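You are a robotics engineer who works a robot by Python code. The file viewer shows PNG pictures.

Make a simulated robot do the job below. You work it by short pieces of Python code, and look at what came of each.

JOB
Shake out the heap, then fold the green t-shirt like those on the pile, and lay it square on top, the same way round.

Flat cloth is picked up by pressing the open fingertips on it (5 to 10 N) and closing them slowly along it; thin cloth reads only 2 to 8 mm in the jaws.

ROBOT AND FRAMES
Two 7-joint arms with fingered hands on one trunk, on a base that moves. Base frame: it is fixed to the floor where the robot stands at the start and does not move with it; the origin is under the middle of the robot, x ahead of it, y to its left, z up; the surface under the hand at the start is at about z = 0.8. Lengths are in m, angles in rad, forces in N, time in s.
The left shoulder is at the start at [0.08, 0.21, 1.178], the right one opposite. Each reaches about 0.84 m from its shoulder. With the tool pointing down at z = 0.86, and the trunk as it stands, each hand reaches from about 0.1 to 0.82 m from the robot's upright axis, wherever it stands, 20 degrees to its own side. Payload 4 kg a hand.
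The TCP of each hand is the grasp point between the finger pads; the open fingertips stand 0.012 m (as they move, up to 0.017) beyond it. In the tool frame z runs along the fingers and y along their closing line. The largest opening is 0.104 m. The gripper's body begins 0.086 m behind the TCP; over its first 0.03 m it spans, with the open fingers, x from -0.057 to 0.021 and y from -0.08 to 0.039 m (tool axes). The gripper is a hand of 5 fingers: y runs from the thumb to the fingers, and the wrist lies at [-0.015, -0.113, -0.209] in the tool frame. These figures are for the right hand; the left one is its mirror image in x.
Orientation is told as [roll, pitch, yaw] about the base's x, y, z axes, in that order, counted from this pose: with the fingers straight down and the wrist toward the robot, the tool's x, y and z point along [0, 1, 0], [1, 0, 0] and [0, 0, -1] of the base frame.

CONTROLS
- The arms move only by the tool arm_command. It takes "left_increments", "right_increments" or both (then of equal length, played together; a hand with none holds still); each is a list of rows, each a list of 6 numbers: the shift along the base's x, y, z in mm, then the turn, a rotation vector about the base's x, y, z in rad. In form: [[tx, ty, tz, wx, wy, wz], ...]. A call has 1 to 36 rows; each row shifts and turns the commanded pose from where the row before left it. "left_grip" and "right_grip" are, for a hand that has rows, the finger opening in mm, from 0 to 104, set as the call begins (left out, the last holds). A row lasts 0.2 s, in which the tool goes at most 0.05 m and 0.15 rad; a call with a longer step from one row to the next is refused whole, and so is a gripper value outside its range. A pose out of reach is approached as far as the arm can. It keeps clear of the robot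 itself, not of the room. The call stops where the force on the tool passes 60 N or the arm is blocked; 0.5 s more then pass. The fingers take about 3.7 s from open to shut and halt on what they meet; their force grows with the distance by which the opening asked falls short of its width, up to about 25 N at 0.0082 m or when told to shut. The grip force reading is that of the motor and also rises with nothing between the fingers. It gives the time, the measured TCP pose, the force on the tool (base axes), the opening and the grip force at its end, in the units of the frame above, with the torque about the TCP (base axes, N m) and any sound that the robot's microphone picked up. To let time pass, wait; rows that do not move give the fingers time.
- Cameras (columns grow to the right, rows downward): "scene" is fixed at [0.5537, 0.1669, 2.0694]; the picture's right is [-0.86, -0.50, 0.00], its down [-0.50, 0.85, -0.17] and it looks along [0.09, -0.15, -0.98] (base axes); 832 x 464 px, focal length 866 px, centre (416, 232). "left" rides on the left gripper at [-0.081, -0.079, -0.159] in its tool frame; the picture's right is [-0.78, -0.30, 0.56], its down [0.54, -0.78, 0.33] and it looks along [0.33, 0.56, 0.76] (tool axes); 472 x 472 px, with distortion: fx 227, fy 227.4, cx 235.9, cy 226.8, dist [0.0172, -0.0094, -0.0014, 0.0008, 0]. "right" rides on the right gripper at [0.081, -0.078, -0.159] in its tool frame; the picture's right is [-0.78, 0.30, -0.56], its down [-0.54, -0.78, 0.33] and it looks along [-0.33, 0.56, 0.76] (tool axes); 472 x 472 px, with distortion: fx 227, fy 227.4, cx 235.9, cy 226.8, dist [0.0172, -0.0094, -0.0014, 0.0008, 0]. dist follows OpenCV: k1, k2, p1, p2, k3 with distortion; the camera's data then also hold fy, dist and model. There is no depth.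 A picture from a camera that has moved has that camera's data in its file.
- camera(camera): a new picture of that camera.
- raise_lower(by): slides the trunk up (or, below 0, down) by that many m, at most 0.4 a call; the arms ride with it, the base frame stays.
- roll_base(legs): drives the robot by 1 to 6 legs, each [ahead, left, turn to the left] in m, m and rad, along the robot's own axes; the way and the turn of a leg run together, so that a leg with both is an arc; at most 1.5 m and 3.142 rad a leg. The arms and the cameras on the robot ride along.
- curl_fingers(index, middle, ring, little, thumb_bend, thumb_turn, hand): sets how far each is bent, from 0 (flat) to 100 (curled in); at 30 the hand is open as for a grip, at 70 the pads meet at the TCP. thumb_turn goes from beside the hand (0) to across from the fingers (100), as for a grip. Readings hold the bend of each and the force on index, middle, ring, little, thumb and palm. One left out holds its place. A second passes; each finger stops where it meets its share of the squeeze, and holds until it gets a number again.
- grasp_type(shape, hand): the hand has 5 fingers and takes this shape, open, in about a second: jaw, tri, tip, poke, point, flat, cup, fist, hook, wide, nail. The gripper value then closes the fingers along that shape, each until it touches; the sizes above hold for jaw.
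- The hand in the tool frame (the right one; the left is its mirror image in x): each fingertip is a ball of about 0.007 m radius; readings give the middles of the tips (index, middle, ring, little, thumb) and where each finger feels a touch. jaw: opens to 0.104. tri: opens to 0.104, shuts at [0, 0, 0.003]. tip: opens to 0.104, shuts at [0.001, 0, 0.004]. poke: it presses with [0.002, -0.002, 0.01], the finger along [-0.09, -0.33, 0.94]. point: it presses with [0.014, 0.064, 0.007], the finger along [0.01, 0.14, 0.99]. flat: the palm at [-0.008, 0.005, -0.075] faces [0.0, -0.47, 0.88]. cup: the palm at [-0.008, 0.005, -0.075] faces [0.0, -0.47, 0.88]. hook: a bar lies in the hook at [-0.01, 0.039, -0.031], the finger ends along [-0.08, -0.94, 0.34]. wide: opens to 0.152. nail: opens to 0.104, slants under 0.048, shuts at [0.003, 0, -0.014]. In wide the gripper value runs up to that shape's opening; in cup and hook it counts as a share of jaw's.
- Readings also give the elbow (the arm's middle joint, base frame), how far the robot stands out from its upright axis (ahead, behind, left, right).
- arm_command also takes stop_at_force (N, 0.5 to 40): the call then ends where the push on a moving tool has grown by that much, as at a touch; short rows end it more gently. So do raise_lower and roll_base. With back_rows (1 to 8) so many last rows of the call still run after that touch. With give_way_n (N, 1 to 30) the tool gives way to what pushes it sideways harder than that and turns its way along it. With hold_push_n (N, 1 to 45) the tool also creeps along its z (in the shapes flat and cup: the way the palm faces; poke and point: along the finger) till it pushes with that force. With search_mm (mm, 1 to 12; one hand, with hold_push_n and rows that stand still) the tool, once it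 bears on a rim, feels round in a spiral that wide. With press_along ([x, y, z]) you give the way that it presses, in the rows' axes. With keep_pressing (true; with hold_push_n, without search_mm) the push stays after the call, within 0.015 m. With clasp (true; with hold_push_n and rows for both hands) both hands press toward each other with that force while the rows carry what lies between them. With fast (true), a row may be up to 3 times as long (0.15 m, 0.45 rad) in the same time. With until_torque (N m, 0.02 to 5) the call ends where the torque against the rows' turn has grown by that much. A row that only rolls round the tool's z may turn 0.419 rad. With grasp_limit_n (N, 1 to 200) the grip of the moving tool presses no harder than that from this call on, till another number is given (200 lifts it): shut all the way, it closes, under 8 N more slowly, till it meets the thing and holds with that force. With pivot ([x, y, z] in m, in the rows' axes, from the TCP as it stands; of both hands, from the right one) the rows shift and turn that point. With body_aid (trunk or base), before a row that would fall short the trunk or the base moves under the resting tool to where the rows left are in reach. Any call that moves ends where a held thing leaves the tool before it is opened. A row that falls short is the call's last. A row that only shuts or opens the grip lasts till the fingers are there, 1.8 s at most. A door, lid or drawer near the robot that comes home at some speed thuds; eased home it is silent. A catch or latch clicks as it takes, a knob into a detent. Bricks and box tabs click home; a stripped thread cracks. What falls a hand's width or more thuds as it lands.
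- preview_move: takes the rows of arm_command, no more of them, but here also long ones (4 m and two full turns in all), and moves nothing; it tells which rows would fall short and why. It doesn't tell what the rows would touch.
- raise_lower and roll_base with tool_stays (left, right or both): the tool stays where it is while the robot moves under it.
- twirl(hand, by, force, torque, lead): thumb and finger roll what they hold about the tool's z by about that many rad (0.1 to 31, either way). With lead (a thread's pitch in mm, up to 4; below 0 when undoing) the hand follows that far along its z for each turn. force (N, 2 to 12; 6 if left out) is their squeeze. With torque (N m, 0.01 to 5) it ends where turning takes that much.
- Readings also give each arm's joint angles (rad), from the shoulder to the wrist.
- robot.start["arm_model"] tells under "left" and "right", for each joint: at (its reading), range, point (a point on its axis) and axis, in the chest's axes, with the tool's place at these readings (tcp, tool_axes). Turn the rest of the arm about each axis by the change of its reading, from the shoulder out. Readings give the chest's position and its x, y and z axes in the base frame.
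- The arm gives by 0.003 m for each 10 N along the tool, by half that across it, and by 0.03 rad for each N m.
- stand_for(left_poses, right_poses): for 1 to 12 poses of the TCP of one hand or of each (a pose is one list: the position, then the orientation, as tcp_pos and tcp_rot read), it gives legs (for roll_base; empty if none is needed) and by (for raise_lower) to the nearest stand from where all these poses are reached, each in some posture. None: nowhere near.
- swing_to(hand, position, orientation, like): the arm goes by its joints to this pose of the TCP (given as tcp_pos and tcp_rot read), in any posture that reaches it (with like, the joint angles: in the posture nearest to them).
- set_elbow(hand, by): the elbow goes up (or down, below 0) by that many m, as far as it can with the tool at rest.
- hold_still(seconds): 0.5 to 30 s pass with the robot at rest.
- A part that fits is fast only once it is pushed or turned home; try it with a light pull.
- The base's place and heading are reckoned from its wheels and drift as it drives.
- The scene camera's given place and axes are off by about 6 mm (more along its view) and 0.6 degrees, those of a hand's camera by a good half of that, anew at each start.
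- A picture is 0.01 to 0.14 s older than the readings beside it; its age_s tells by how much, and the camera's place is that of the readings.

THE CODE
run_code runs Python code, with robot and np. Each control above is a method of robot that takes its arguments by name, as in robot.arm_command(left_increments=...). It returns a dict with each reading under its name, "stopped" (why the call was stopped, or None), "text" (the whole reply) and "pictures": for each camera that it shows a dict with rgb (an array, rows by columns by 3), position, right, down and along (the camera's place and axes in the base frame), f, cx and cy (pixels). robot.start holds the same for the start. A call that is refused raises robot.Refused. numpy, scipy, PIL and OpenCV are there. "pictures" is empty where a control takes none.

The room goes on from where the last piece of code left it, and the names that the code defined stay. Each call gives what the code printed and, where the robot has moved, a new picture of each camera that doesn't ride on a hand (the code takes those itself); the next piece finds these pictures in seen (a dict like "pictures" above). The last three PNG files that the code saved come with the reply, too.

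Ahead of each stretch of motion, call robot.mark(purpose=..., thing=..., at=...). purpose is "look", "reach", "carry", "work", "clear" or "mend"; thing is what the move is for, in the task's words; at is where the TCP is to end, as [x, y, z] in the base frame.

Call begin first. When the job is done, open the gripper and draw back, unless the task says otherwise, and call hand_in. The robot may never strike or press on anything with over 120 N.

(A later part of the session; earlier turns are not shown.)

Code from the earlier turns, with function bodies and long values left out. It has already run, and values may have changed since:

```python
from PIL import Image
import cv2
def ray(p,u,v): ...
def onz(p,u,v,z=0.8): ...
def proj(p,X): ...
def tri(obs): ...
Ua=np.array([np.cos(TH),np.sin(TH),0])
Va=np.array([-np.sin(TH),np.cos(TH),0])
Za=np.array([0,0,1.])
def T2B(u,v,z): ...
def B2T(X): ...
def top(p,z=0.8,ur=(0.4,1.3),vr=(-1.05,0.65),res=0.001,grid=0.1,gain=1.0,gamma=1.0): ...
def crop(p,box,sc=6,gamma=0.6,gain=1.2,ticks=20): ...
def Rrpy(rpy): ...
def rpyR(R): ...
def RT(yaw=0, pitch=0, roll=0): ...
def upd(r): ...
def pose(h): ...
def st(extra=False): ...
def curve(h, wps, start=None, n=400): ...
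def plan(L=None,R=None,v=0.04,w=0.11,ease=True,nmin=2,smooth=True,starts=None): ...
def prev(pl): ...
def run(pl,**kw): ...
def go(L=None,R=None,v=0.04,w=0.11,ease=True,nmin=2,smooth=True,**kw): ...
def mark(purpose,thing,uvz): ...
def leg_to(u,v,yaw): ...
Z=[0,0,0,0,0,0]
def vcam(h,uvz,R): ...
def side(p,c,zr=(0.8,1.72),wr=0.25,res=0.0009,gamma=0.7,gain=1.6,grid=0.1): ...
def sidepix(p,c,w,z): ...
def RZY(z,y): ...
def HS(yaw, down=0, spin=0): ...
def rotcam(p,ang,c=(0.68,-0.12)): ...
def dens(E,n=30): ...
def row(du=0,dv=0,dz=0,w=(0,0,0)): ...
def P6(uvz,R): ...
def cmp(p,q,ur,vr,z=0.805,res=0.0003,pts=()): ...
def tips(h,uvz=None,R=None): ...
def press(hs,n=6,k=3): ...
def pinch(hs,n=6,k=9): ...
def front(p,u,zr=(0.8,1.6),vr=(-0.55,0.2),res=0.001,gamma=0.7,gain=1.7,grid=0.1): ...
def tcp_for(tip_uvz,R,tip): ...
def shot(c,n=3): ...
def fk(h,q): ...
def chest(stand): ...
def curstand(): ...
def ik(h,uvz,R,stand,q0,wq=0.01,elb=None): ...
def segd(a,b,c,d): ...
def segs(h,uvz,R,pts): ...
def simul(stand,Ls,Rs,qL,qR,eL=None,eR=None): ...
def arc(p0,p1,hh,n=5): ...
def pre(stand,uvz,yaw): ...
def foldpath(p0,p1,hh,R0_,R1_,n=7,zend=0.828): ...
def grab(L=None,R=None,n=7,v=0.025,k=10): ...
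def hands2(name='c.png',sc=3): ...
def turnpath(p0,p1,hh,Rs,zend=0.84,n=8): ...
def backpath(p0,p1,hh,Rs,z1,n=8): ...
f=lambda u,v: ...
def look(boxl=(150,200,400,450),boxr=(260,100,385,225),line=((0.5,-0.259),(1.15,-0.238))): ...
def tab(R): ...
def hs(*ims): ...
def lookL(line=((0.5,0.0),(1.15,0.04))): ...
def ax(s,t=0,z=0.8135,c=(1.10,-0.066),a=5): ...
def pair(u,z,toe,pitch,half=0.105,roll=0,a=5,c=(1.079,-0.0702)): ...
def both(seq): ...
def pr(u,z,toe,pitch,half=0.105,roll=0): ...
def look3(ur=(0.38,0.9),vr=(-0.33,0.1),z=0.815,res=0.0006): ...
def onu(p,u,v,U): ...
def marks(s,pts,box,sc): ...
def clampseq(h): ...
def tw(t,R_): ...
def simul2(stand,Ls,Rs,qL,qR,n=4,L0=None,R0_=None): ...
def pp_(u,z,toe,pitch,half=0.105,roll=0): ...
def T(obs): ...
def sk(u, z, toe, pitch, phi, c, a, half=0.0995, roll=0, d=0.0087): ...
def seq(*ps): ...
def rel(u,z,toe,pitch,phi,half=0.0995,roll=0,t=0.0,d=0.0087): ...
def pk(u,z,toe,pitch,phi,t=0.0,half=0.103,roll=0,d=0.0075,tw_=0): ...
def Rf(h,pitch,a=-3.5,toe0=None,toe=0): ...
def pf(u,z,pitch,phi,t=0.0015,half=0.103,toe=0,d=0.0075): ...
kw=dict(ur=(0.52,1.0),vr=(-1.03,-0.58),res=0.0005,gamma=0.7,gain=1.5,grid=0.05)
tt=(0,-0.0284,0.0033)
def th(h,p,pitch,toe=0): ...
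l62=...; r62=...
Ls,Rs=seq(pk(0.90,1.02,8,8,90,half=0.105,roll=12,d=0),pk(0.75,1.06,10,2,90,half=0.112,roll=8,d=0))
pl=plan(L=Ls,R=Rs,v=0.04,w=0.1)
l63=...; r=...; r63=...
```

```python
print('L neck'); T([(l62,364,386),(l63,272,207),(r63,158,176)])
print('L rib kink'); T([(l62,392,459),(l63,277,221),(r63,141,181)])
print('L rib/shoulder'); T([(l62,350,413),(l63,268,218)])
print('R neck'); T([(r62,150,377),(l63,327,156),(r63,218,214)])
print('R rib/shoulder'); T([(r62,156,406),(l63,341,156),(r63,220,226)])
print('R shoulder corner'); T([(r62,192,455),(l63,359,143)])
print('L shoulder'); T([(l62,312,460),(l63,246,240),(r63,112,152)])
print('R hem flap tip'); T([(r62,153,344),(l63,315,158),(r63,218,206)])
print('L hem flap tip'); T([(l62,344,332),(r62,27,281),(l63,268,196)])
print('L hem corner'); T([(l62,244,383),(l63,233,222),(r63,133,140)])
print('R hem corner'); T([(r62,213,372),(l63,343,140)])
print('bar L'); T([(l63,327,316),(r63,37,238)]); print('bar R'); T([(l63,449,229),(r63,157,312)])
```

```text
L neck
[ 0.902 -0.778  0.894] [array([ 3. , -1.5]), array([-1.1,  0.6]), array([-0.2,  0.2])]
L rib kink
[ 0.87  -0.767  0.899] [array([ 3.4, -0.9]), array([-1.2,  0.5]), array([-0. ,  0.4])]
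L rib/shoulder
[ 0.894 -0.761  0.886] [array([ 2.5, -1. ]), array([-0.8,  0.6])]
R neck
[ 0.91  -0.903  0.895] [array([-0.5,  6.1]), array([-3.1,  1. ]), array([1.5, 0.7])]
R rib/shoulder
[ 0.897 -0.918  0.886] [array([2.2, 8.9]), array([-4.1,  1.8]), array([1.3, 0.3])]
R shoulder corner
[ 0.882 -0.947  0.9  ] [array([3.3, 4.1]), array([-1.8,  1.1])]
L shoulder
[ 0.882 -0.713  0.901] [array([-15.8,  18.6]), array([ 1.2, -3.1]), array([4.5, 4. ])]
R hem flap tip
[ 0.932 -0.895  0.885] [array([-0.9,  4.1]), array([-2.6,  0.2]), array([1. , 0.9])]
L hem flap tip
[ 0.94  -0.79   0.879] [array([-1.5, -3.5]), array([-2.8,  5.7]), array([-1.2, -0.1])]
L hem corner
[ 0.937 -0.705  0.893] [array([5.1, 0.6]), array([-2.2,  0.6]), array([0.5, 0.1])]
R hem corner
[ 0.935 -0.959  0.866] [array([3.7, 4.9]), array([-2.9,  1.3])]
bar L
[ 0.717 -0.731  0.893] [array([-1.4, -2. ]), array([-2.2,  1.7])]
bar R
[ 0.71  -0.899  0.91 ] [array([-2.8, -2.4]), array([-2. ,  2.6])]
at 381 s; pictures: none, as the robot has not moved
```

```python
RL,RR=Rf('left',-15,toe0=14,toe=-3),Rf('right',-15,toe0=13,toe=0)
Ls=[((0.84,-0.718,0.99),Rf('left',-8,toe0=13)),((0.880,-0.727,0.922),RL)]
Rs=[((0.83,-0.923,0.99),Rf('right',-8,toe0=12)),((0.880,-0.926,0.924),RR)]
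print(np.round(tips('left',*Ls[-1]),3)); print(np.round(tips('right',*Rs[-1]),3))
pl=plan(L=Ls,R=Rs,v=0.035,w=0.1); r=prev(pl)
if 'every row' in r['text']:
    mark('mend','green t-shirt, shoulders (hem shows beyond the collar)',Rs[-1][0])
    r=run(pl); st()
    l64,r64=shot('left',3),shot('right',3)
    hs(crop(l64,(150,140,400,390),4,0.6,1.6,20),crop(r64,(80,140,330,390),4,0.6,1.6,20)).save('a.png')
    kw2=dict(ur=(0.78,1.0),vr=(-1.0,-0.64),res=0.0003,gamma=0.7,gain=1.6,grid=0.02)
    Image.fromarray(np.vstack([np.array(top(l64,z=0.885,**kw2)),np.array(top(r64,z=0.885,**kw2))])).save('c.png')
```

```text
[[ 0.905 -0.736  0.913]
 [ 0.905 -0.72   0.909]
 [ 0.907 -0.703  0.909]
 [ 0.913 -0.686  0.916]
 [ 0.851 -0.726  0.926]]
[[ 0.906 -0.919  0.914]
 [ 0.904 -0.935  0.911]
 [ 0.906 -0.952  0.911]
 [ 0.91  -0.97   0.918]
 [ 0.852 -0.926  0.928]]
PREVIEW every row is in reach
left fingertips at the last pose, as now bent (base frame): [[1.132, -0.281, 0.913], [1.125, -0.266, 0.909], [1.119, -0.25, 0.909], [1.118, -0.232, 0.916], [1.08, -0.294, 0.927]]
right fingertips at the last pose, as now bent (base frame): [[1.211, -0.446, 0.915], [1.217, -0.462, 0.911], [1.225, -0.476, 0.911], [1.236, -0.49, 0.918], [1.166, -0.475, 0.928]]
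rows 8 wall 2.4 | 
t 383.4 stopped None base [ 0.285 -0.714] -7.8 chest z 1.2556
  left UVZ [ 0.879  -0.727   0.9223] yaw,pitch,roll [ -4.9 -14.6 -14.4] F [-0.6  0.6 -1.9] gap 0.0403 gf 0.2 [0.0, 0.0, 0.0, 0.0, 0.1, 0.0] elb [ 0.65 -0.41  1.15]
  right UVZ [ 0.8801 -0.9265  0.9238] yaw,pitch,roll [  0.7 -14.9  13.7] F [ 1.4 -0.5  1.1] gap 0.0401 gf 0.0 [0.0, 0.0, 0.0, 0.1, 0.0, 0.0] elb [ 0.54 -0.96  1.04]
at 383 s; pictures: scene, a.png, c.png
```

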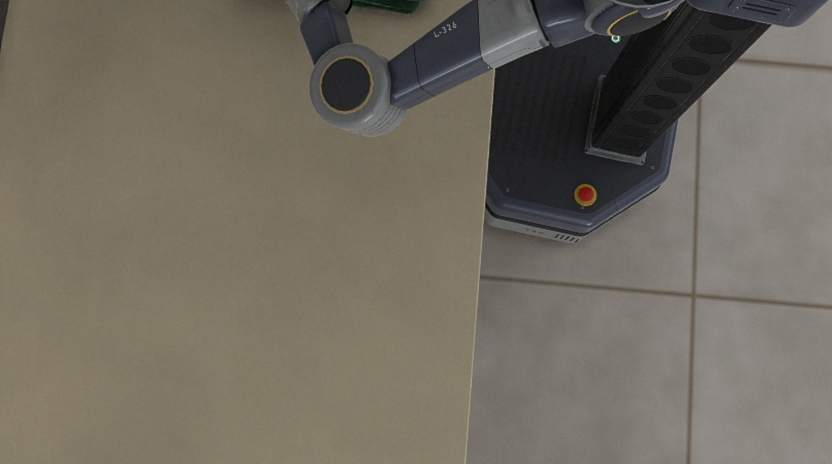

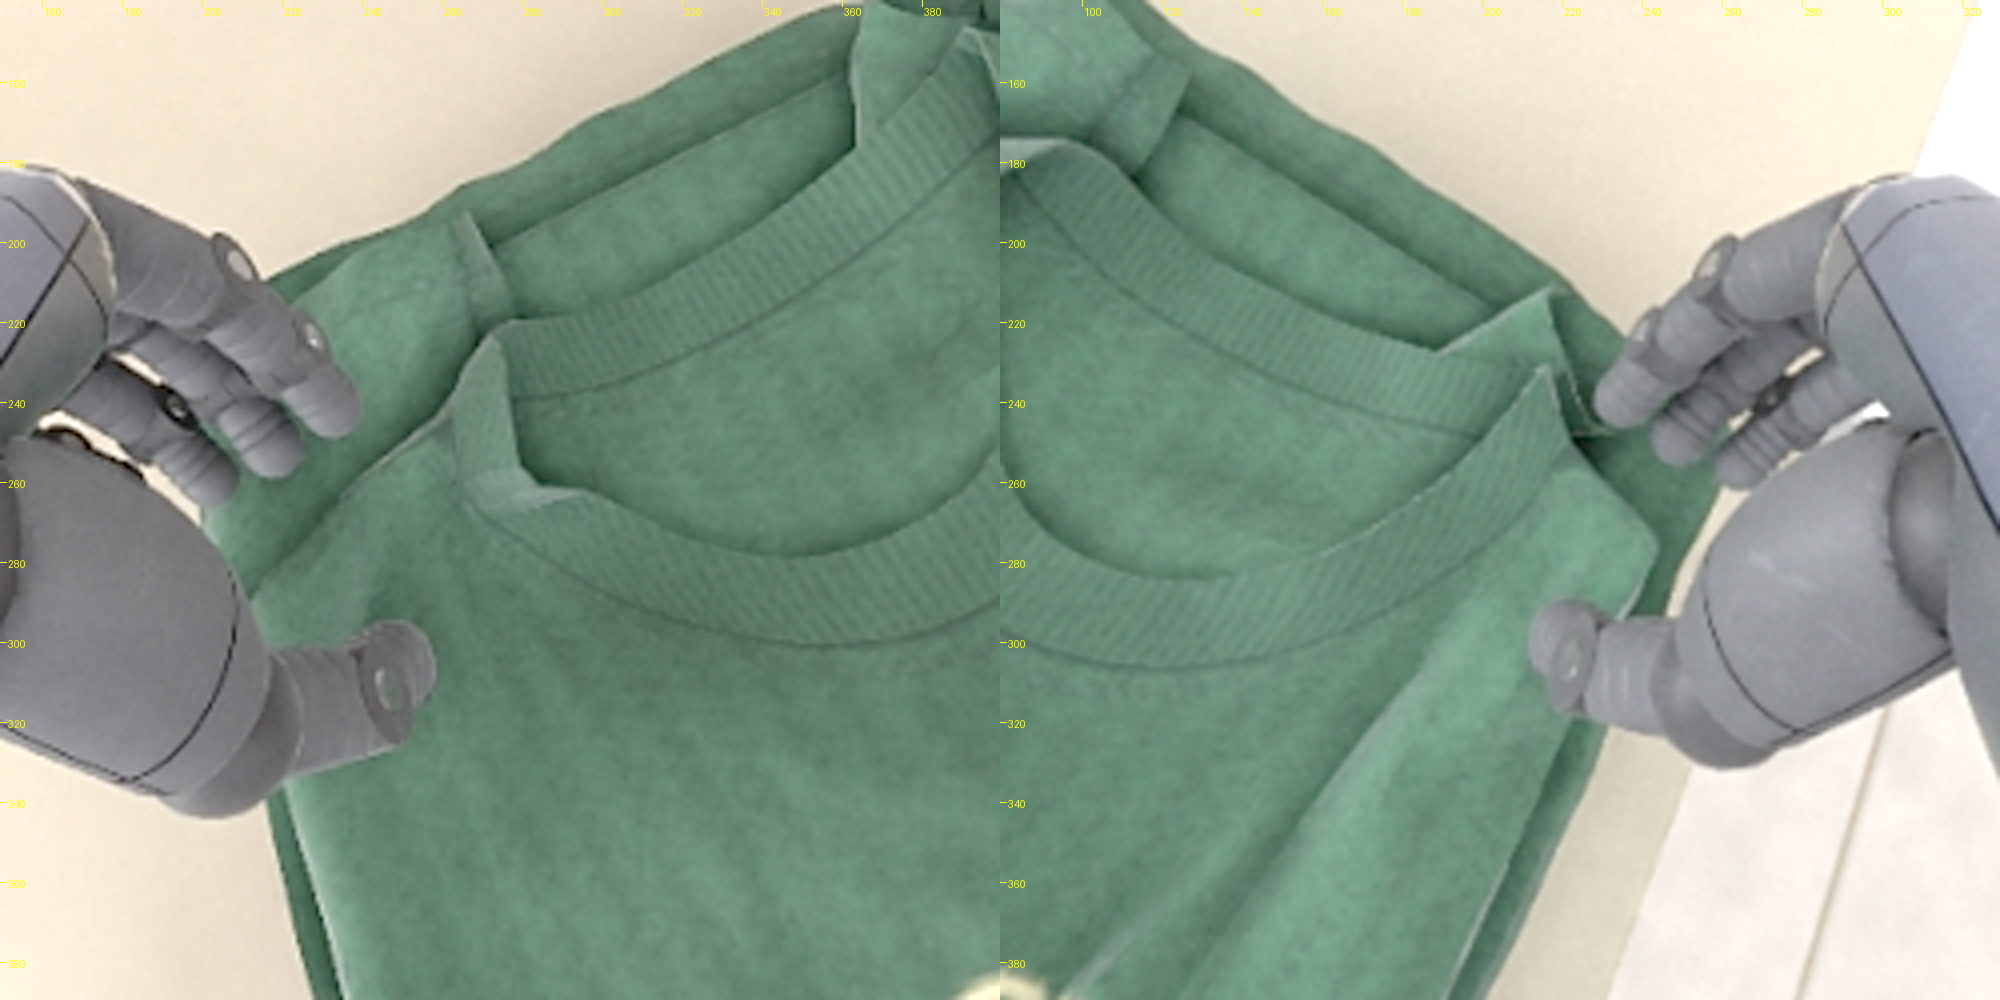

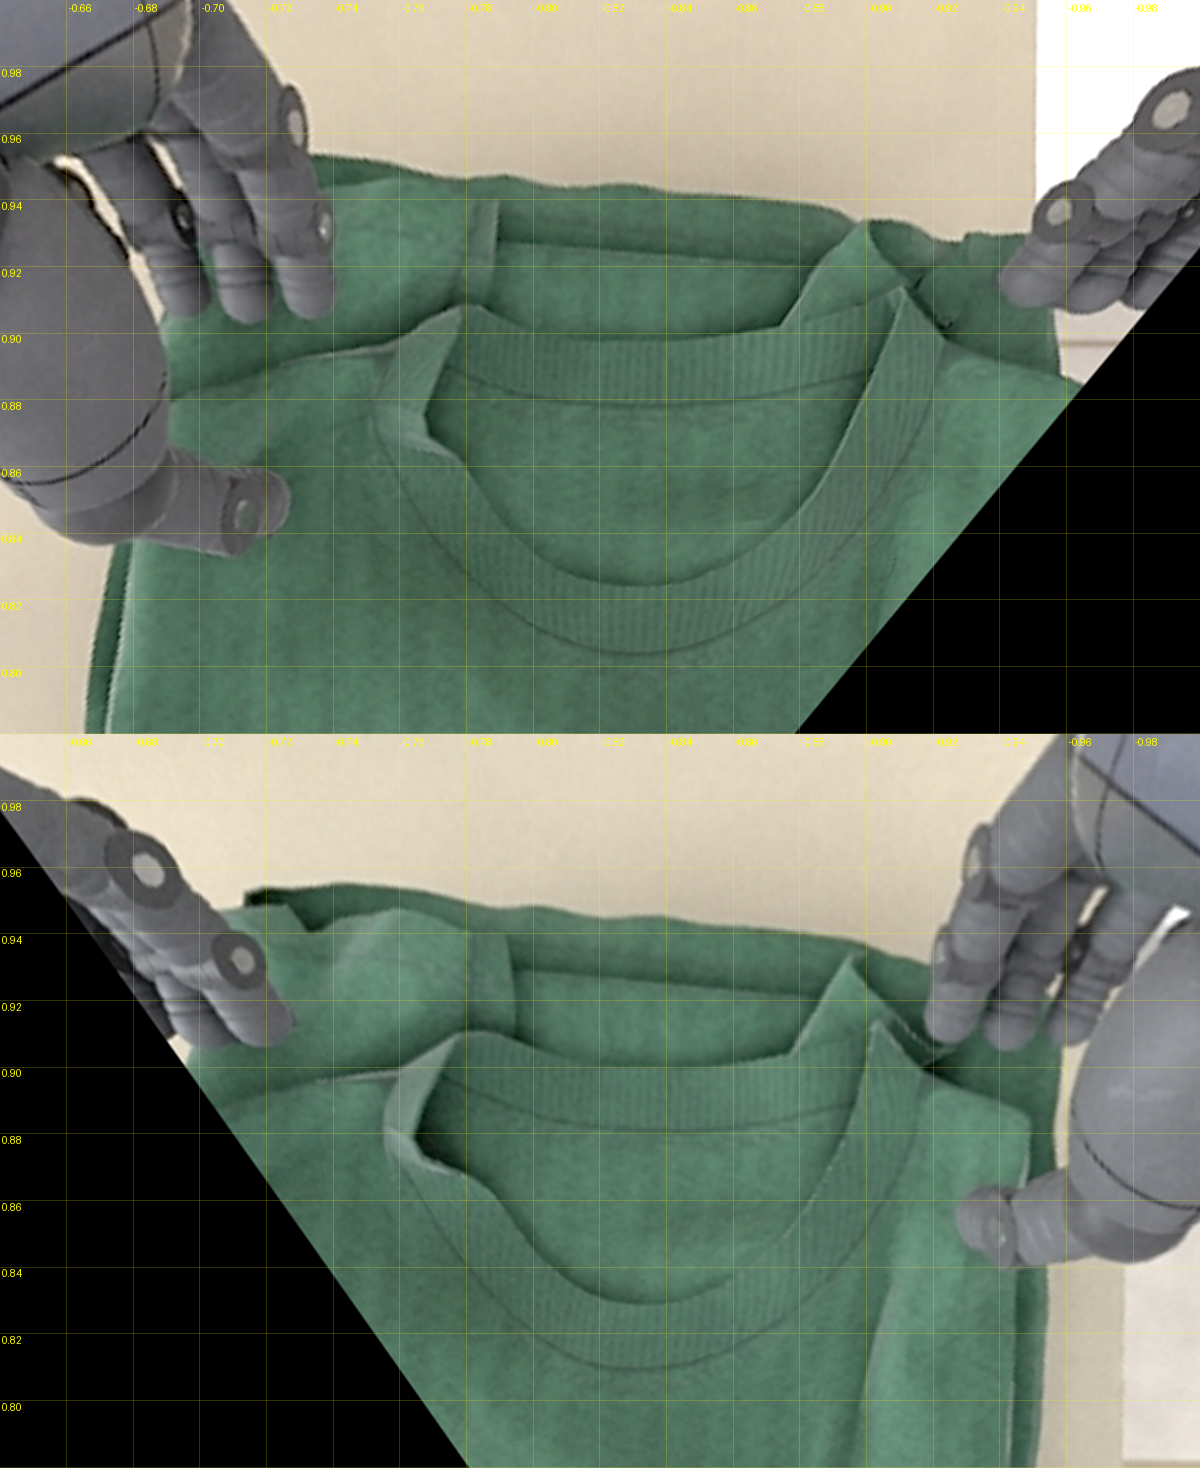

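```python
from scipy.ndimage import gaussian_filter as gf_
def rect(p,z,ur,vr,res,du=0):
    us=np.arange(ur[1],ur[0],-res)+du; vs=np.arange(vr[1],vr[0],-res)
    UU,VV=np.meshgrid(us,vs,indexing='ij'); X=UU[...,None]*Ua+VV[...,None]*Va+Za*z
    uv=proj(p,X).astype(np.float32); g=np.log(p.get('f32',p['rgb']).astype(np.float32)[...,1]+8)
    return cv2.remap(g,uv[...,0],uv[...,1],cv2.INTER_CUBIC,borderValue=np.nan)
def sweep(pa,pb,ur,vr,res=0.0008,zs=np.arange(0.845,0.925,0.001),dus=(0,),sg=7):
    best=None
    C=[]
    for z in zs:
        a=np.nan_to_num(rect(pa,z,ur,vr,res)); a=gf_(a,0.8)-gf_(a,4); a=np.tanh(a/0.02)
        cc=[]
        for du in dus:
            b=np.nan_to_num(rect(pb,z,ur,vr,res,du)); b=gf_(b,0.8)-gf_(b,4); b=np.tanh(b/0.02)
            cc.append(gf_(a*b,sg)/np.sqrt(gf_(a*a,sg)*gf_(b*b,sg)+1e-6))
        C.append(np.max(cc,0))
    C=np.array(C); return zs[C.argmax(0)],C.max(0)
ur,vr,res=(0.80,0.96),(-0.96,-0.70),0.0008
H,Q=sweep(l64,r64,ur,vr,res,dus=(0.001,0.002,0.003,0.004,0.005))
np.set_printoptions(linewidth=250)
vs_=np.arange(-0.72,-0.951,-0.01)
print('      ',' '.join(f'{-v*100:4.0f}' for v in vs_))
for u in np.arange(0.95,0.805,-0.01):
    i=int((ur[1]-u)/res); print(f'{u:.2f}  ',' '.join((f'{H[i,int((vr[1]-v)/res)]*1000:4.0f}' if Q[i,int((vr[1]-v)/res)]>0.5 else '   .') for v in vs_))
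```

```text
72   73   74   75   76   77   78   79   80   81   82   83   84   85   86   87   88   89   90   91   92   93   94   95
0.95      .    .  876  880  901  891  894  884  866  866  868  868  873  872  875  876  878  876  873  868    .  906  906    .
0.94      .    .    .  882  925  924  908  921  915  912  868  910  908  895  898  894  891  887  893  887    .    .    .  904
0.93      .    .    .  882  883  885  884  923  873  922  925  921  923  923  913  907  915  910  910  894    .  899  895    .
0.92    881    .    .  878  880  877  878  871  871  872  872  873  875  875  875  878  881  883  892  892    .  880    .    .
0.91    884  913  874  876  873  875  878  871  869  870  871  872  873  874  873  880  881  882  895  921    .    .    .    .
0.90    875  856  878  880  883  889  889    .  870  870  872  873  873  874  873  880  881    .  897  897    .    .    .    .
0.89    881  883  881  884  886  892  891  869  869  870  872  873  897  876  897  881  887  895  896  896  896  900    .    .
0.88    883  883  878    .  887  890  870  869  869  870  872  873  874  876  878  882  886  893  893  894  915  902  899    .
0.87      .  876  875  875  887  889  871  869  869  870  872  873  874  876  879  882    .  892  892  892  894    .  880    .
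0.86      .    .  875  874    .    .  871  869  869  870  872  873  875  876  879  881  891  892  891  891    .    .    .    .
0.85      .    .  876  874  873  871  871  870  869  870  873  874  877  878  881    .  892    .  890  891    .    .    .    .
0.84      .    .    .  875  873  872  871  871  870  871  874  877  880  883  887    .    .  890  888  888    .    .    .    .
0.83      .    .    .  877  876  873  872  872  873  873  875  877  881  885  888  888  888  887  887    .    .    .    .    .
0.82      .    .    .    .    .  879  876  875  875  876  880  885  885  886  886  886  886  886    .    .    .    .    .    .
0.81      .    .    .  855  854    .  880  878  878  880  884  885  886  886  885  885  886    .    .    .    .    .    .    .
at 383 s; pictures: none, as the robot has not moved
```

```python
RL,RR=Rf('left',-7,toe0=12,toe=-6),Rf('right',-12,toe0=12,toe=0)
a=((0.877,-0.730,0.883),RL); b=((0.878,-0.929,0.891),RR)
print(np.round(tips('left',*a),3)); print(np.round(tips('right',*b),3))
pl=plan(L=[a],R=[b],v=0.014,w=0.06); r=prev(pl)
if 'every row' in r['text']:
    mark('mend','green t-shirt, shoulders of the top half',b[0])
    r=run(pl); st()
    l65,r65=shot('left',1),shot('right',1)
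    hs(crop(l65,(150,140,400,390),4,0.6,1.6,20),crop(r65,(80,140,330,390),4,0.6,1.6,20)).save('a.png')
```

```text
[[ 0.903 -0.737  0.877]
 [ 0.903 -0.721  0.874]
 [ 0.904 -0.705  0.875]
 [ 0.908 -0.687  0.883]
 [ 0.848 -0.731  0.883]]
[[ 0.904 -0.923  0.882]
 [ 0.903 -0.939  0.88 ]
 [ 0.904 -0.955  0.88 ]
 [ 0.909 -0.973  0.888]
 [ 0.85  -0.929  0.894]]
PREVIEW every row is in reach
left fingertips at the last pose, as now bent (base frame): [[1.132, -0.282, 0.878], [1.125, -0.267, 0.874], [1.118, -0.252, 0.875], [1.115, -0.235, 0.883], [1.08, -0.299, 0.884]]
right fingertips at the last pose, as now bent (base frame): [[1.211, -0.449, 0.883], [1.217, -0.465, 0.88], [1.225, -0.479, 0.88], [1.236, -0.493, 0.888], [1.164, -0.478, 0.894]]
rows 5 wall 14.4 | 
t 384.9 stopped None base [ 0.285 -0.714] -7.8 chest z 1.2559
  left UVZ [ 0.8775 -0.7302  0.8829] yaw,pitch,roll [ -1.   -6.7 -11.9] F [0.2 2.2 0.2] gap 0.0403 gf 0.1 [0.0, 0.0, 0.0, 0.0, 0.0, 0.0] elb [ 0.65 -0.41  1.13]
  right UVZ [ 0.8781 -0.9288  0.8911] yaw,pitch,roll [  0.5 -11.5  12.2] F [-0.4  0.6 -0.4] gap 0.0401 gf 0.0 [0.1, 0.0, 0.0, 0.0, 0.0, 0.0] elb [ 0.52 -0.96  1.02]
at 385 s; pictures: scene, a.png
```

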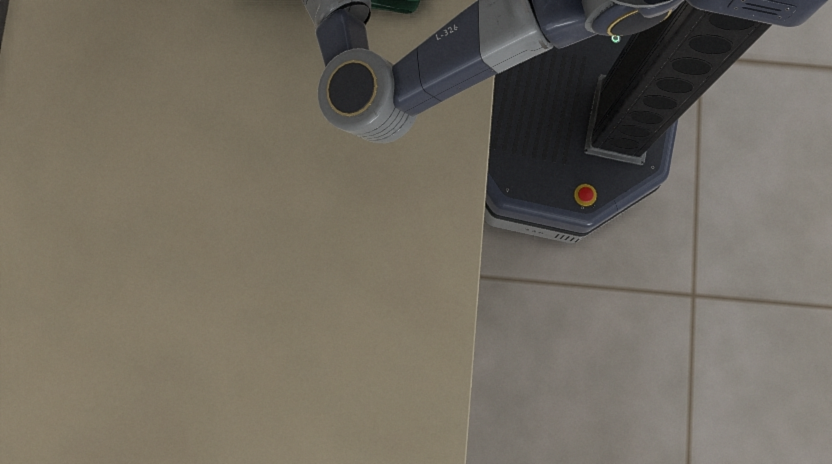

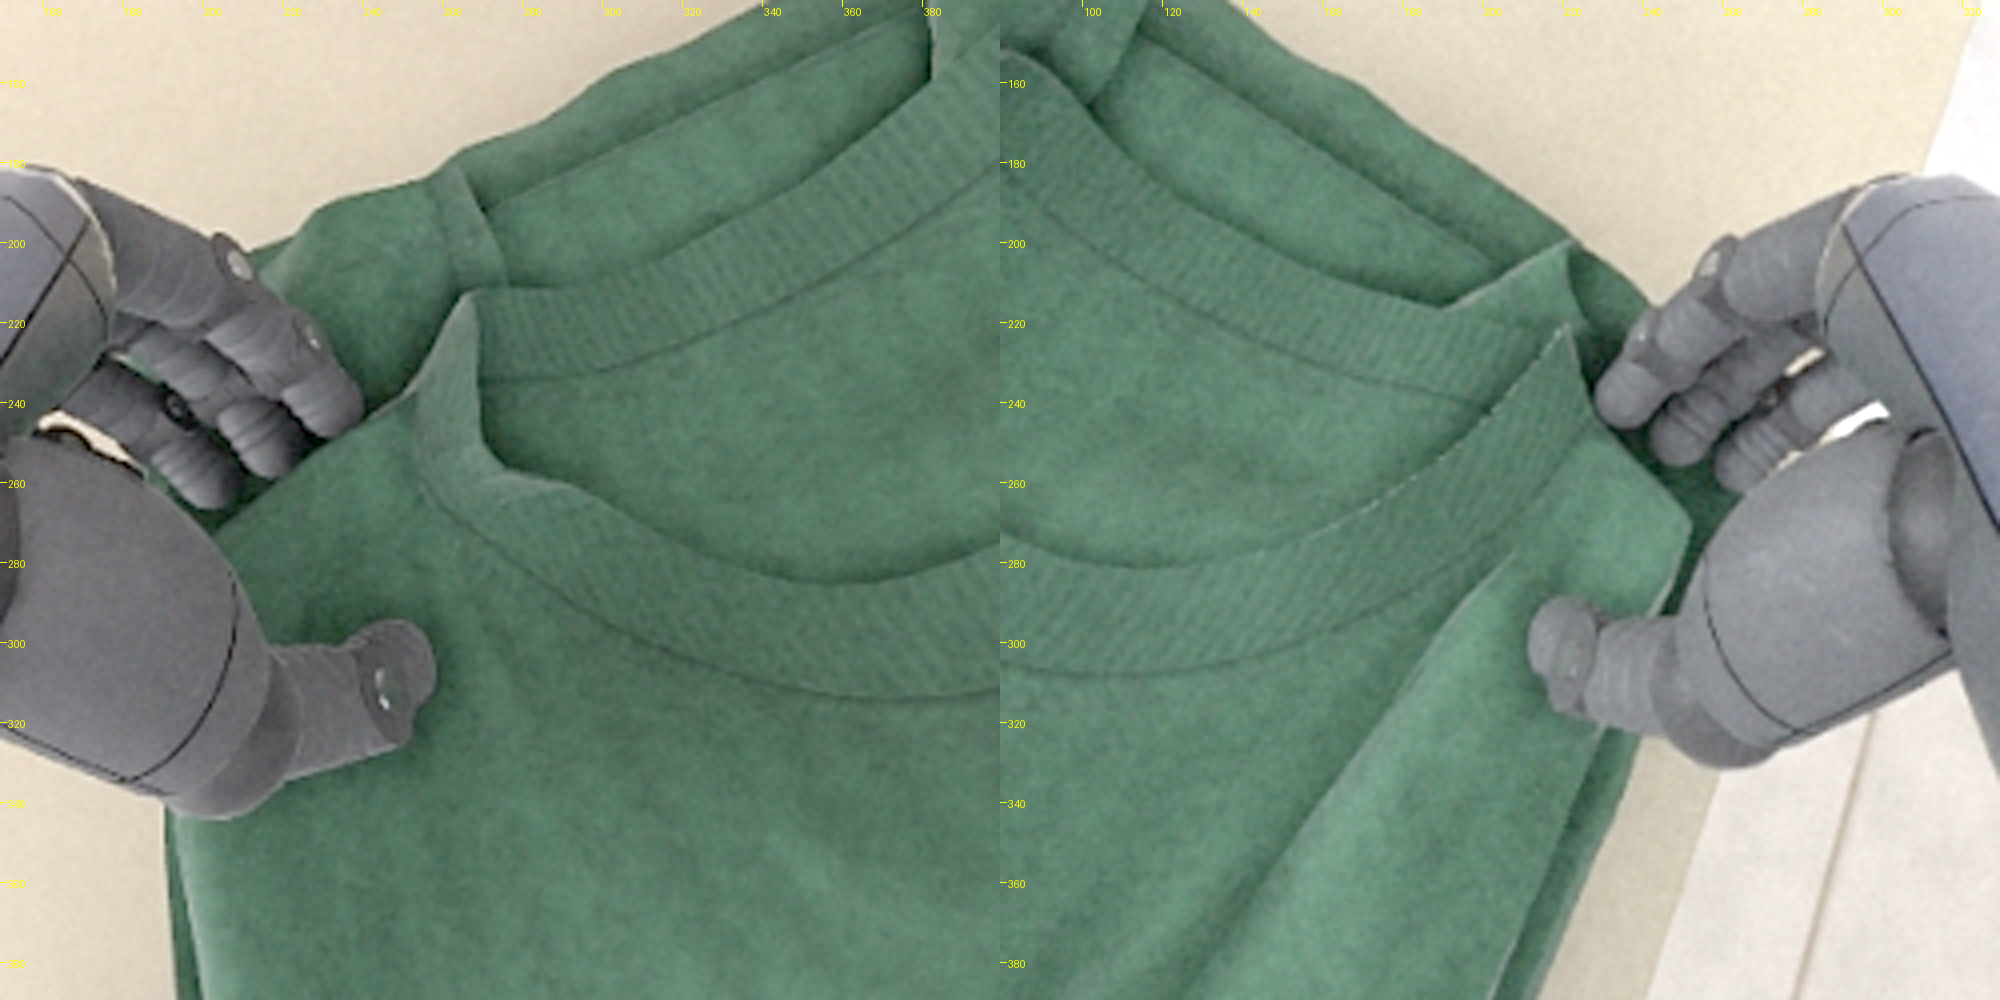

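```python
rows={'left_increments':[row(-0.001)]*5+[Z]*3,'right_increments':[row(-0.001)]*5+[Z]*3}
r=run(rows,left_grip=0,right_grip=0); st(True)
l66,r66=shot('left',1),shot('right',1)
hs(crop(l66,(150,140,400,390),4,0.6,1.6,20),crop(r66,(80,140,330,390),4,0.6,1.6,20)).save('a.png')
```

```text
rows 8 wall 66.8 | 
t 388.9 stopped None base [ 0.285 -0.714] -7.8 chest z 1.2557
  left UVZ [ 0.8728 -0.7306  0.8835] yaw,pitch,roll [ -1.1  -6.7 -11.9] F [1.8 1.  0.5] gap 0.0 gf 24.8 [0.0, 0.0, 0.0, 0.0, 0.1, 0.0] elb [ 0.64 -0.41  1.14]
    q [0.482, 1.155, -1.632, 1.333, 0.757, -1.012, 1.248] tips [[-0.0056, 0.0035, 0.0046], [0.0111, 0.0038, 0.0055], [0.0277, 0.0, -0.0005], [0.0415, 0.0021, -0.0118], [0.0001, -0.0104, 0.004]]
  right UVZ [ 0.8732 -0.9284  0.891 ] yaw,pitch,roll [  0.5 -11.4  12.3] F [ 1.4 -0.1  1.6] gap 0.0 gf 24.5 [0.0, 0.1, 0.0, 0.0, 0.0, 0.0] elb [ 0.52 -0.96  1.02]
    q [-0.012, 0.723, -0.016, 1.105, 0.237, -1.393, -0.023] tips [[0.006, 0.0027, 0.0041], [-0.0126, 0.0, 0.0049], [-0.0271, 0.0008, 0.0011], [-0.0428, 0.0001, -0.0122], [-0.0014, -0.0022, 0.0038]]
at 389 s; pictures: scene, a.png
```

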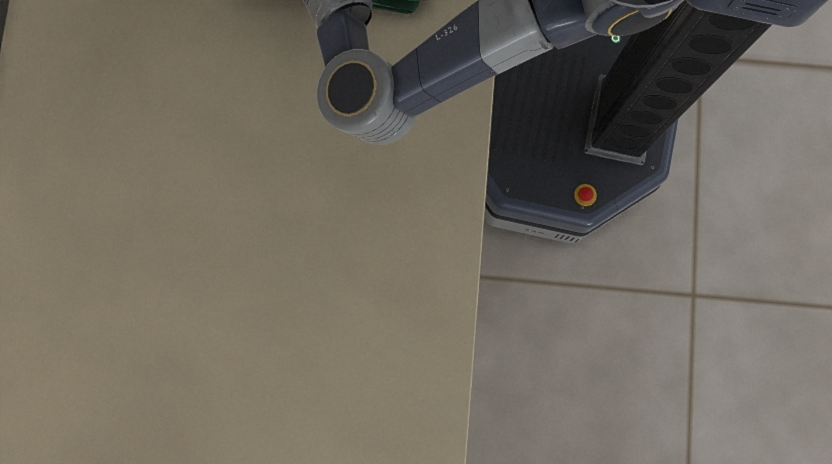

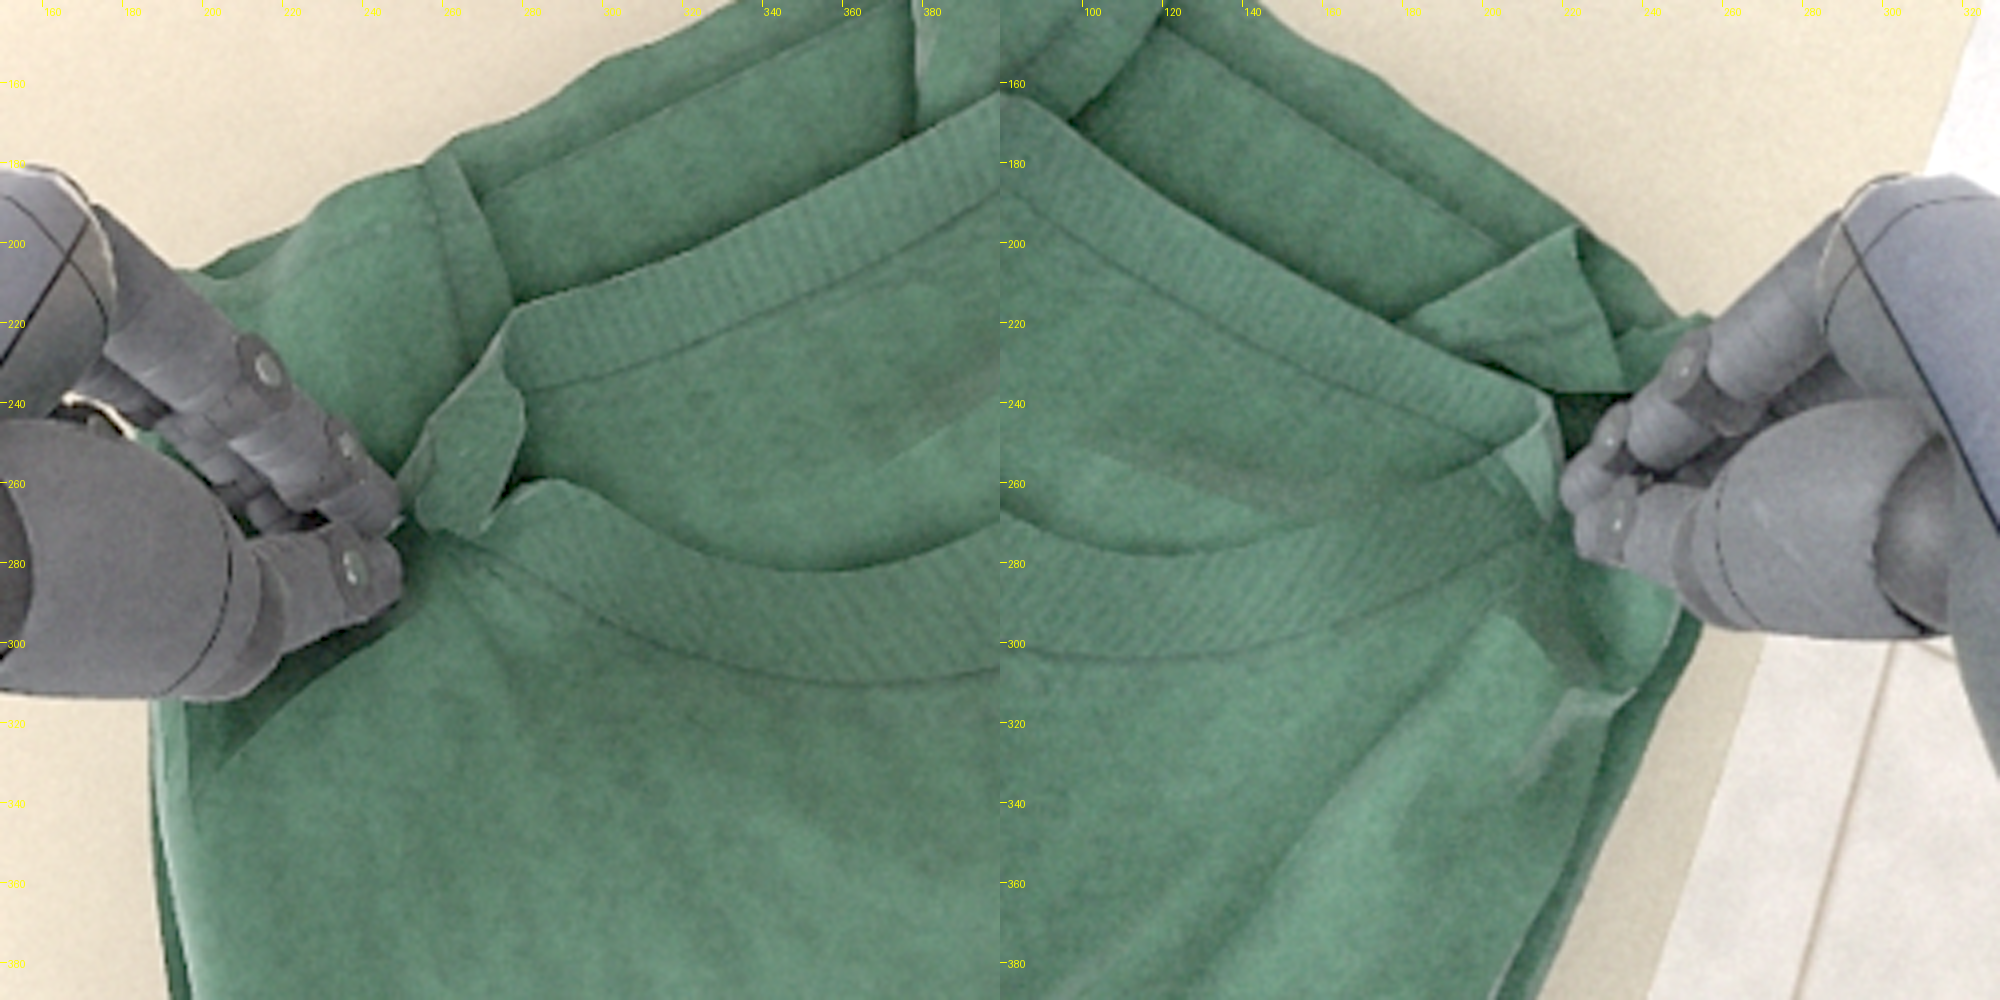

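```python
rows={'left_increments':[row(0.002,0,0.005),row(0.005,0,0.007),row(0.005,0,0.006),row(0.003,0,0.002)],'right_increments':[row(0.002,0,0.005),row(0.005,0,0.007),row(0.005,0,0.006),row(0.003,0,0.002)]}
r=run(rows); st(True)
l67,r67=shot('left',1),shot('right',1)
hs(crop(l67,(150,140,400,390),4,0.6,1.6,20),crop(r67,(80,140,330,390),4,0.6,1.6,20)).save('a.png')
Image.fromarray(np.vstack([np.array(top(l67,z=0.885,**kw2)),np.array(top(r67,z=0.885,**kw2))])).save('c.png')
```

```text
rows 4 wall 19.8 | 
t 390.0 stopped None base [ 0.285 -0.714] -7.8 chest z 1.2557
  left UVZ [ 0.8873 -0.7299  0.9032] yaw,pitch,roll [ -1.1  -6.8 -11.9] F [-1.2  2.1 -1.4] gap 0.0 gf 24.8 [0.1, 0.0, 0.1, 0.0, 0.0, 0.1] elb [ 0.65 -0.41  1.15]
    q [0.464, 1.194, -1.588, 1.304, 0.813, -1.033, 1.197] tips [[-0.0056, 0.0035, 0.0046], [0.0111, 0.0038, 0.0055], [0.0277, 0.0, -0.0005], [0.0415, 0.0021, -0.0118], [0.0001, -0.0104, 0.004]]
  right UVZ [ 0.8884 -0.9286  0.9115] yaw,pitch,roll [  0.5 -11.5  12.3] F [ 0.1 -1.7  0.4] gap 0.0 gf 25.8 [0.1, 0.0, 0.1, 0.1, 0.0, 0.1] elb [ 0.53 -0.96  1.03]
    q [-0.016, 0.796, -0.016, 1.052, 0.236, -1.414, -0.016] tips [[0.006, 0.0027, 0.0041], [-0.0126, 0.0, 0.0049], [-0.0271, 0.0008, 0.0011], [-0.0428, 0.0001, -0.0122], [-0.0014, -0.0022, 0.0038]]
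at 390 s; pictures: scene, a.png, c.png
```

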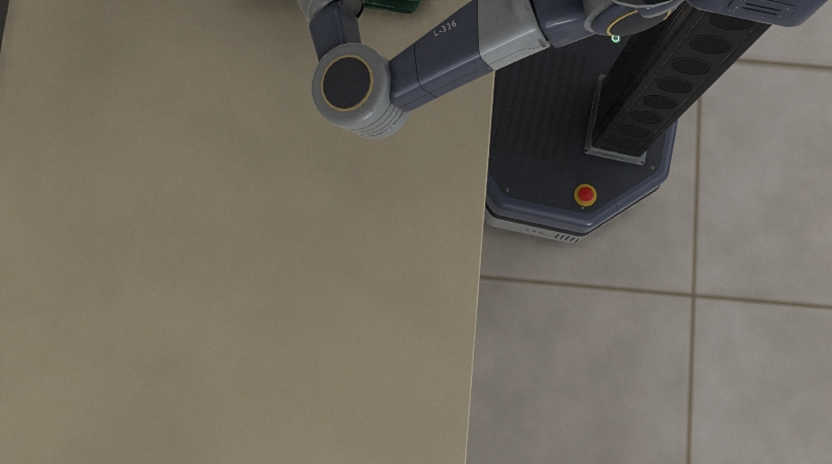

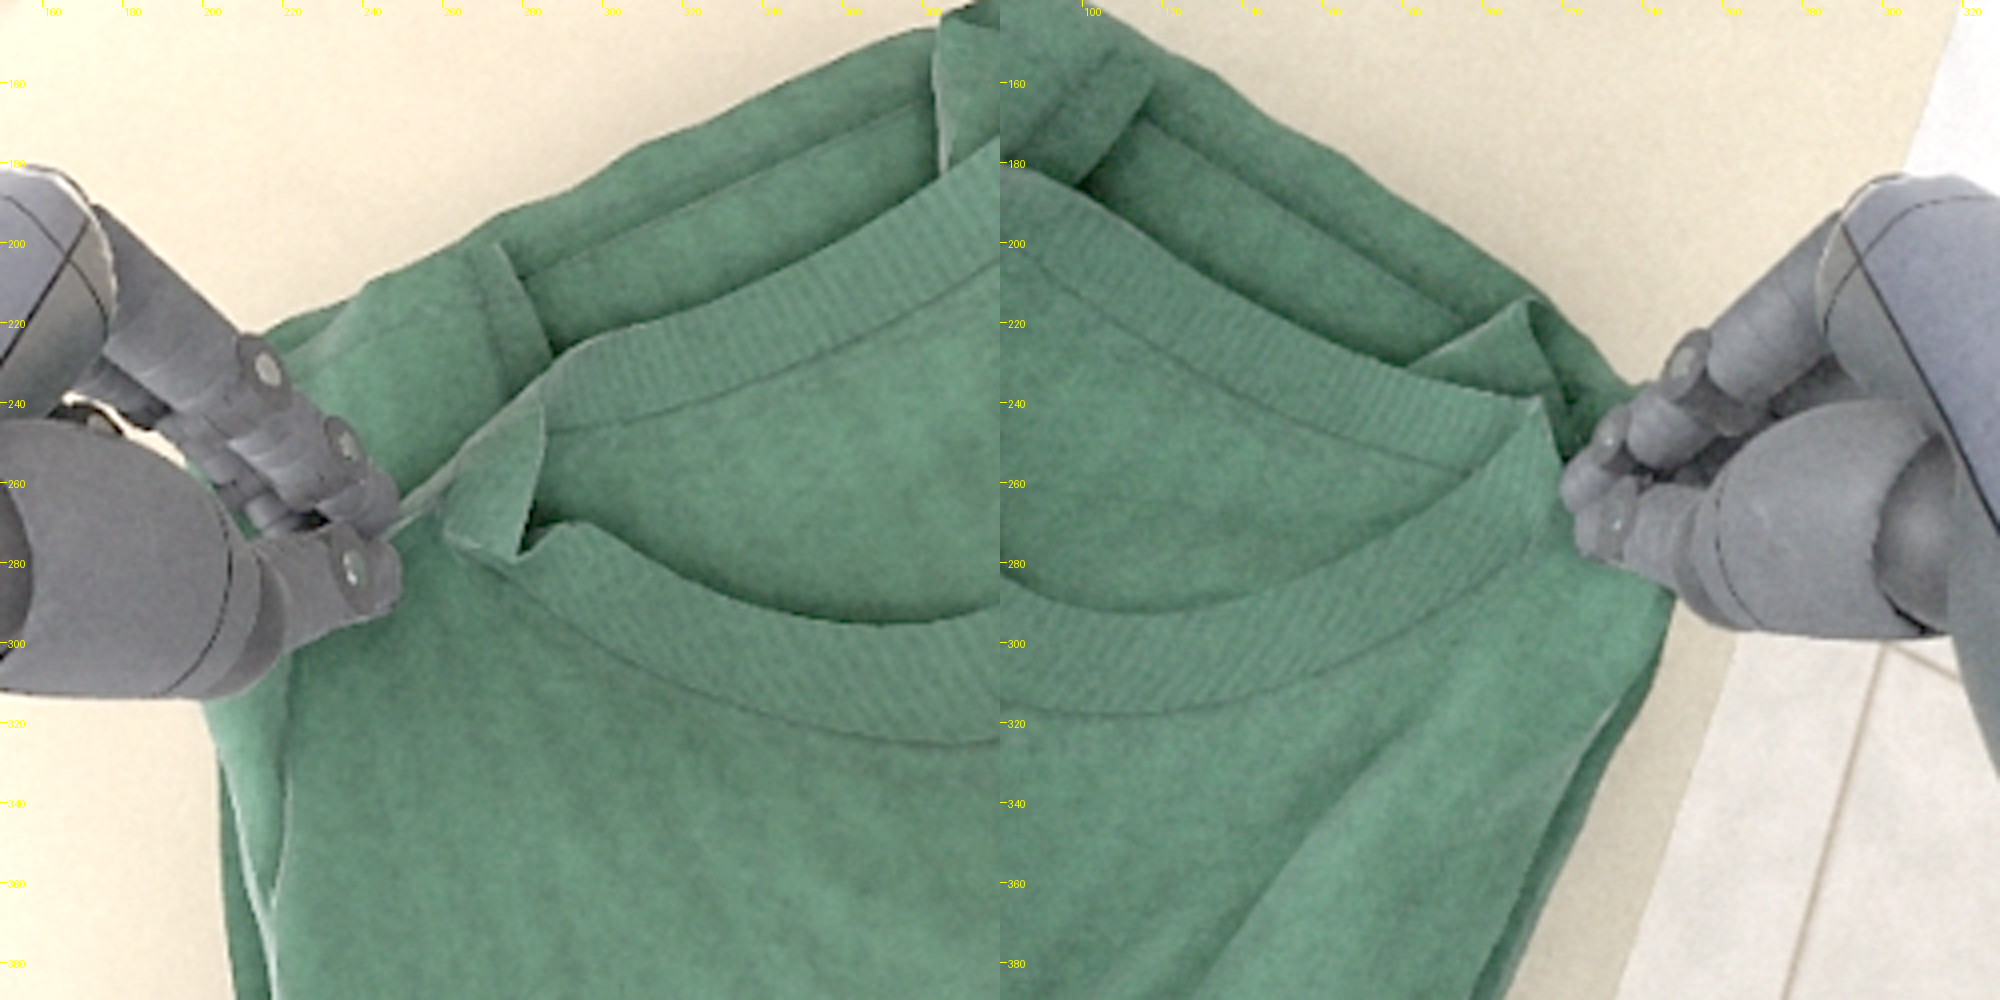

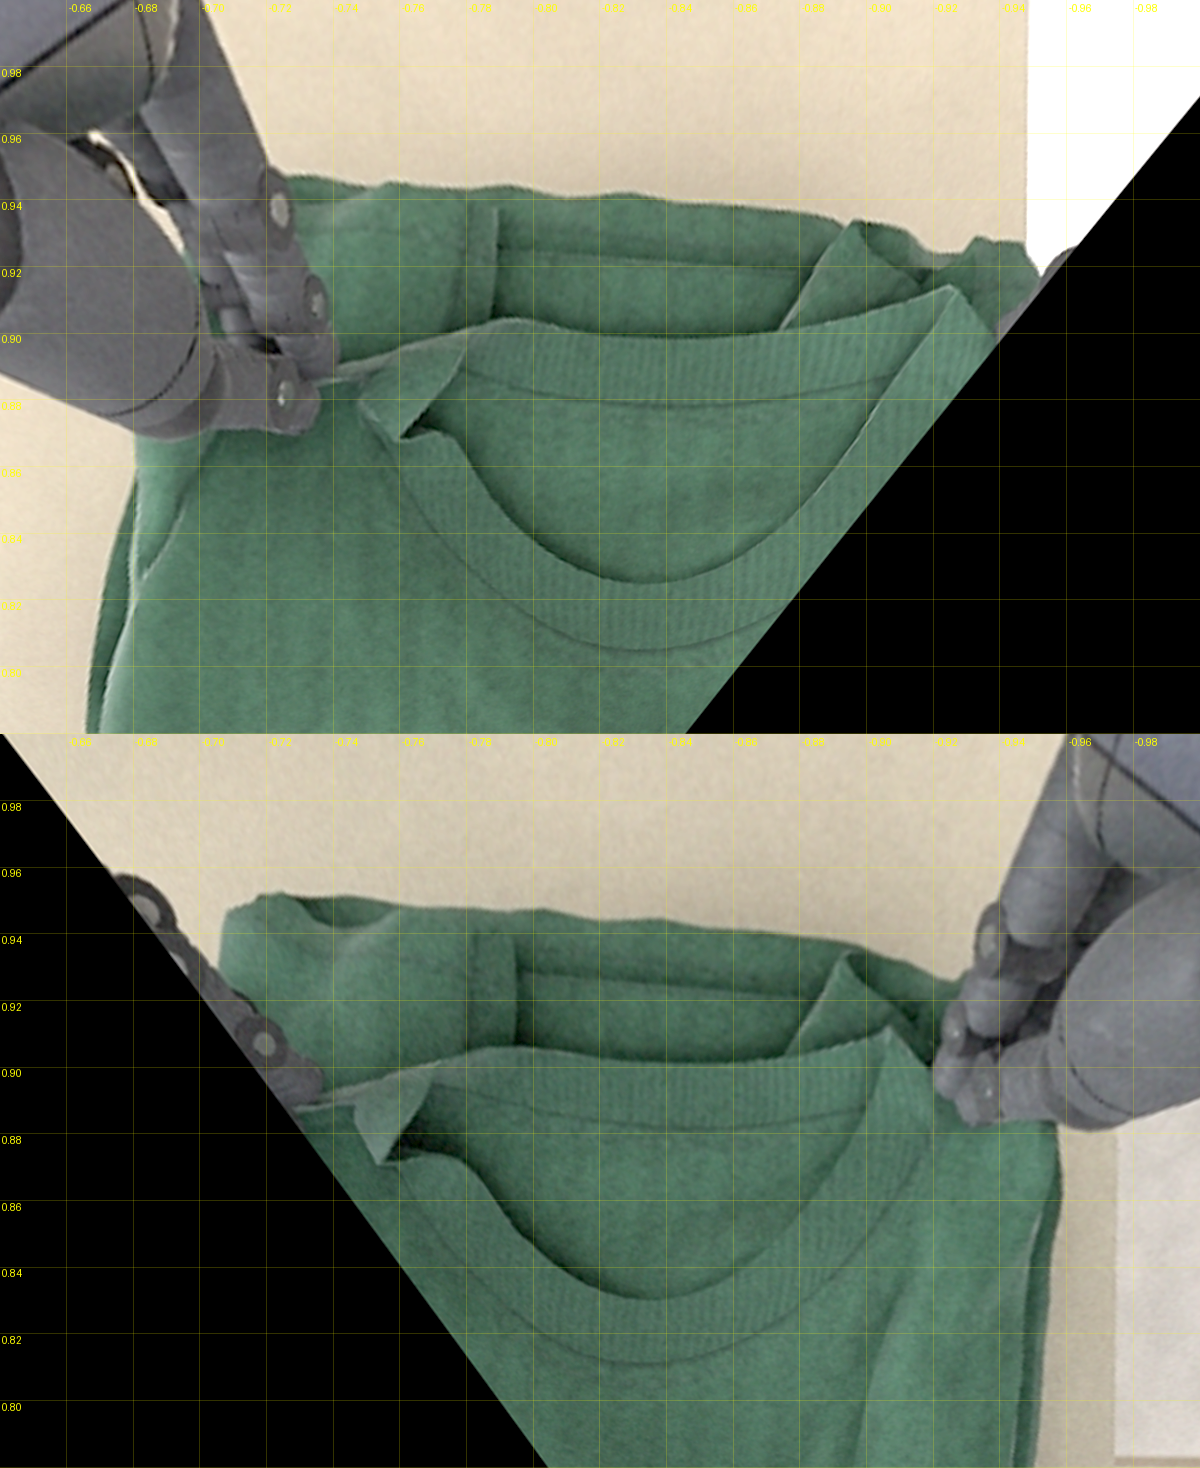

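```python
def fw(d,dz=0): return row(d*np.cos(np.radians(3.5)),-d*np.sin(np.radians(3.5)),dz)
rows={'left_increments':[fw(0.003),fw(0.007),fw(0.009),fw(0.009),fw(0.006)],'right_increments':[fw(0.002),fw(0.005,-0.001),fw(0.007,-0.001),fw(0.007,-0.001),fw(0.005)]}
mark('mend','green t-shirt, top half drawn forward',(0.945,-0.932,0.905))
r=run(rows); st(True)
l68,r68=shot('left',1),shot('right',1)
hs(crop(l68,(0,0,472,472),2,0.7,1.5,50),crop(r68,(0,0,472,472),2,0.7,1.5,50)).save('a.png')
Image.fromarray(np.vstack([np.array(top(l68,z=0.885,**kw2)),np.array(top(r68,z=0.885,**kw2))])).save('c.png')
```

```text
rows 5 wall 27.9 | 
t 391.6 stopped None base [ 0.285 -0.714] -7.8 chest z 1.2551
  left UVZ [ 0.9218 -0.7323  0.9034] yaw,pitch,roll [ -1.1  -6.8 -11.9] F [-3.1  1.4 -0.8] gap 0.0 gf 25.0 [0.0, 0.0, 0.0, 0.0, 0.0, 0.0] elb [ 0.66 -0.43  1.15]
    q [0.393, 1.222, -1.557, 1.136, 0.89, -0.979, 1.096] tips [[-0.0056, 0.0035, 0.0046], [0.0111, 0.0038, 0.0055], [0.0277, 0.0, -0.0005], [0.0415, 0.0021, -0.0118], [0.0001, -0.0104, 0.004]]
  right UVZ [ 0.9143 -0.9302  0.9085] yaw,pitch,roll [  0.5 -11.4  12.3] F [1.4 1.  2.1] gap 0.0 gf 24.9 [0.0, 0.0, 0.0, 0.0, 0.1, 0.1] elb [ 0.55 -0.96  1.05]
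    q [-0.021, 0.885, -0.014, 0.89, 0.239, -1.342, -0.03] tips [[0.006, 0.0027, 0.0041], [-0.0126, 0.0, 0.0049], [-0.0271, 0.0008, 0.0011], [-0.0428, 0.0001, -0.0122], [-0.0014, -0.0022, 0.0038]]
at 392 s; pictures: scene, a.png, c.png
```

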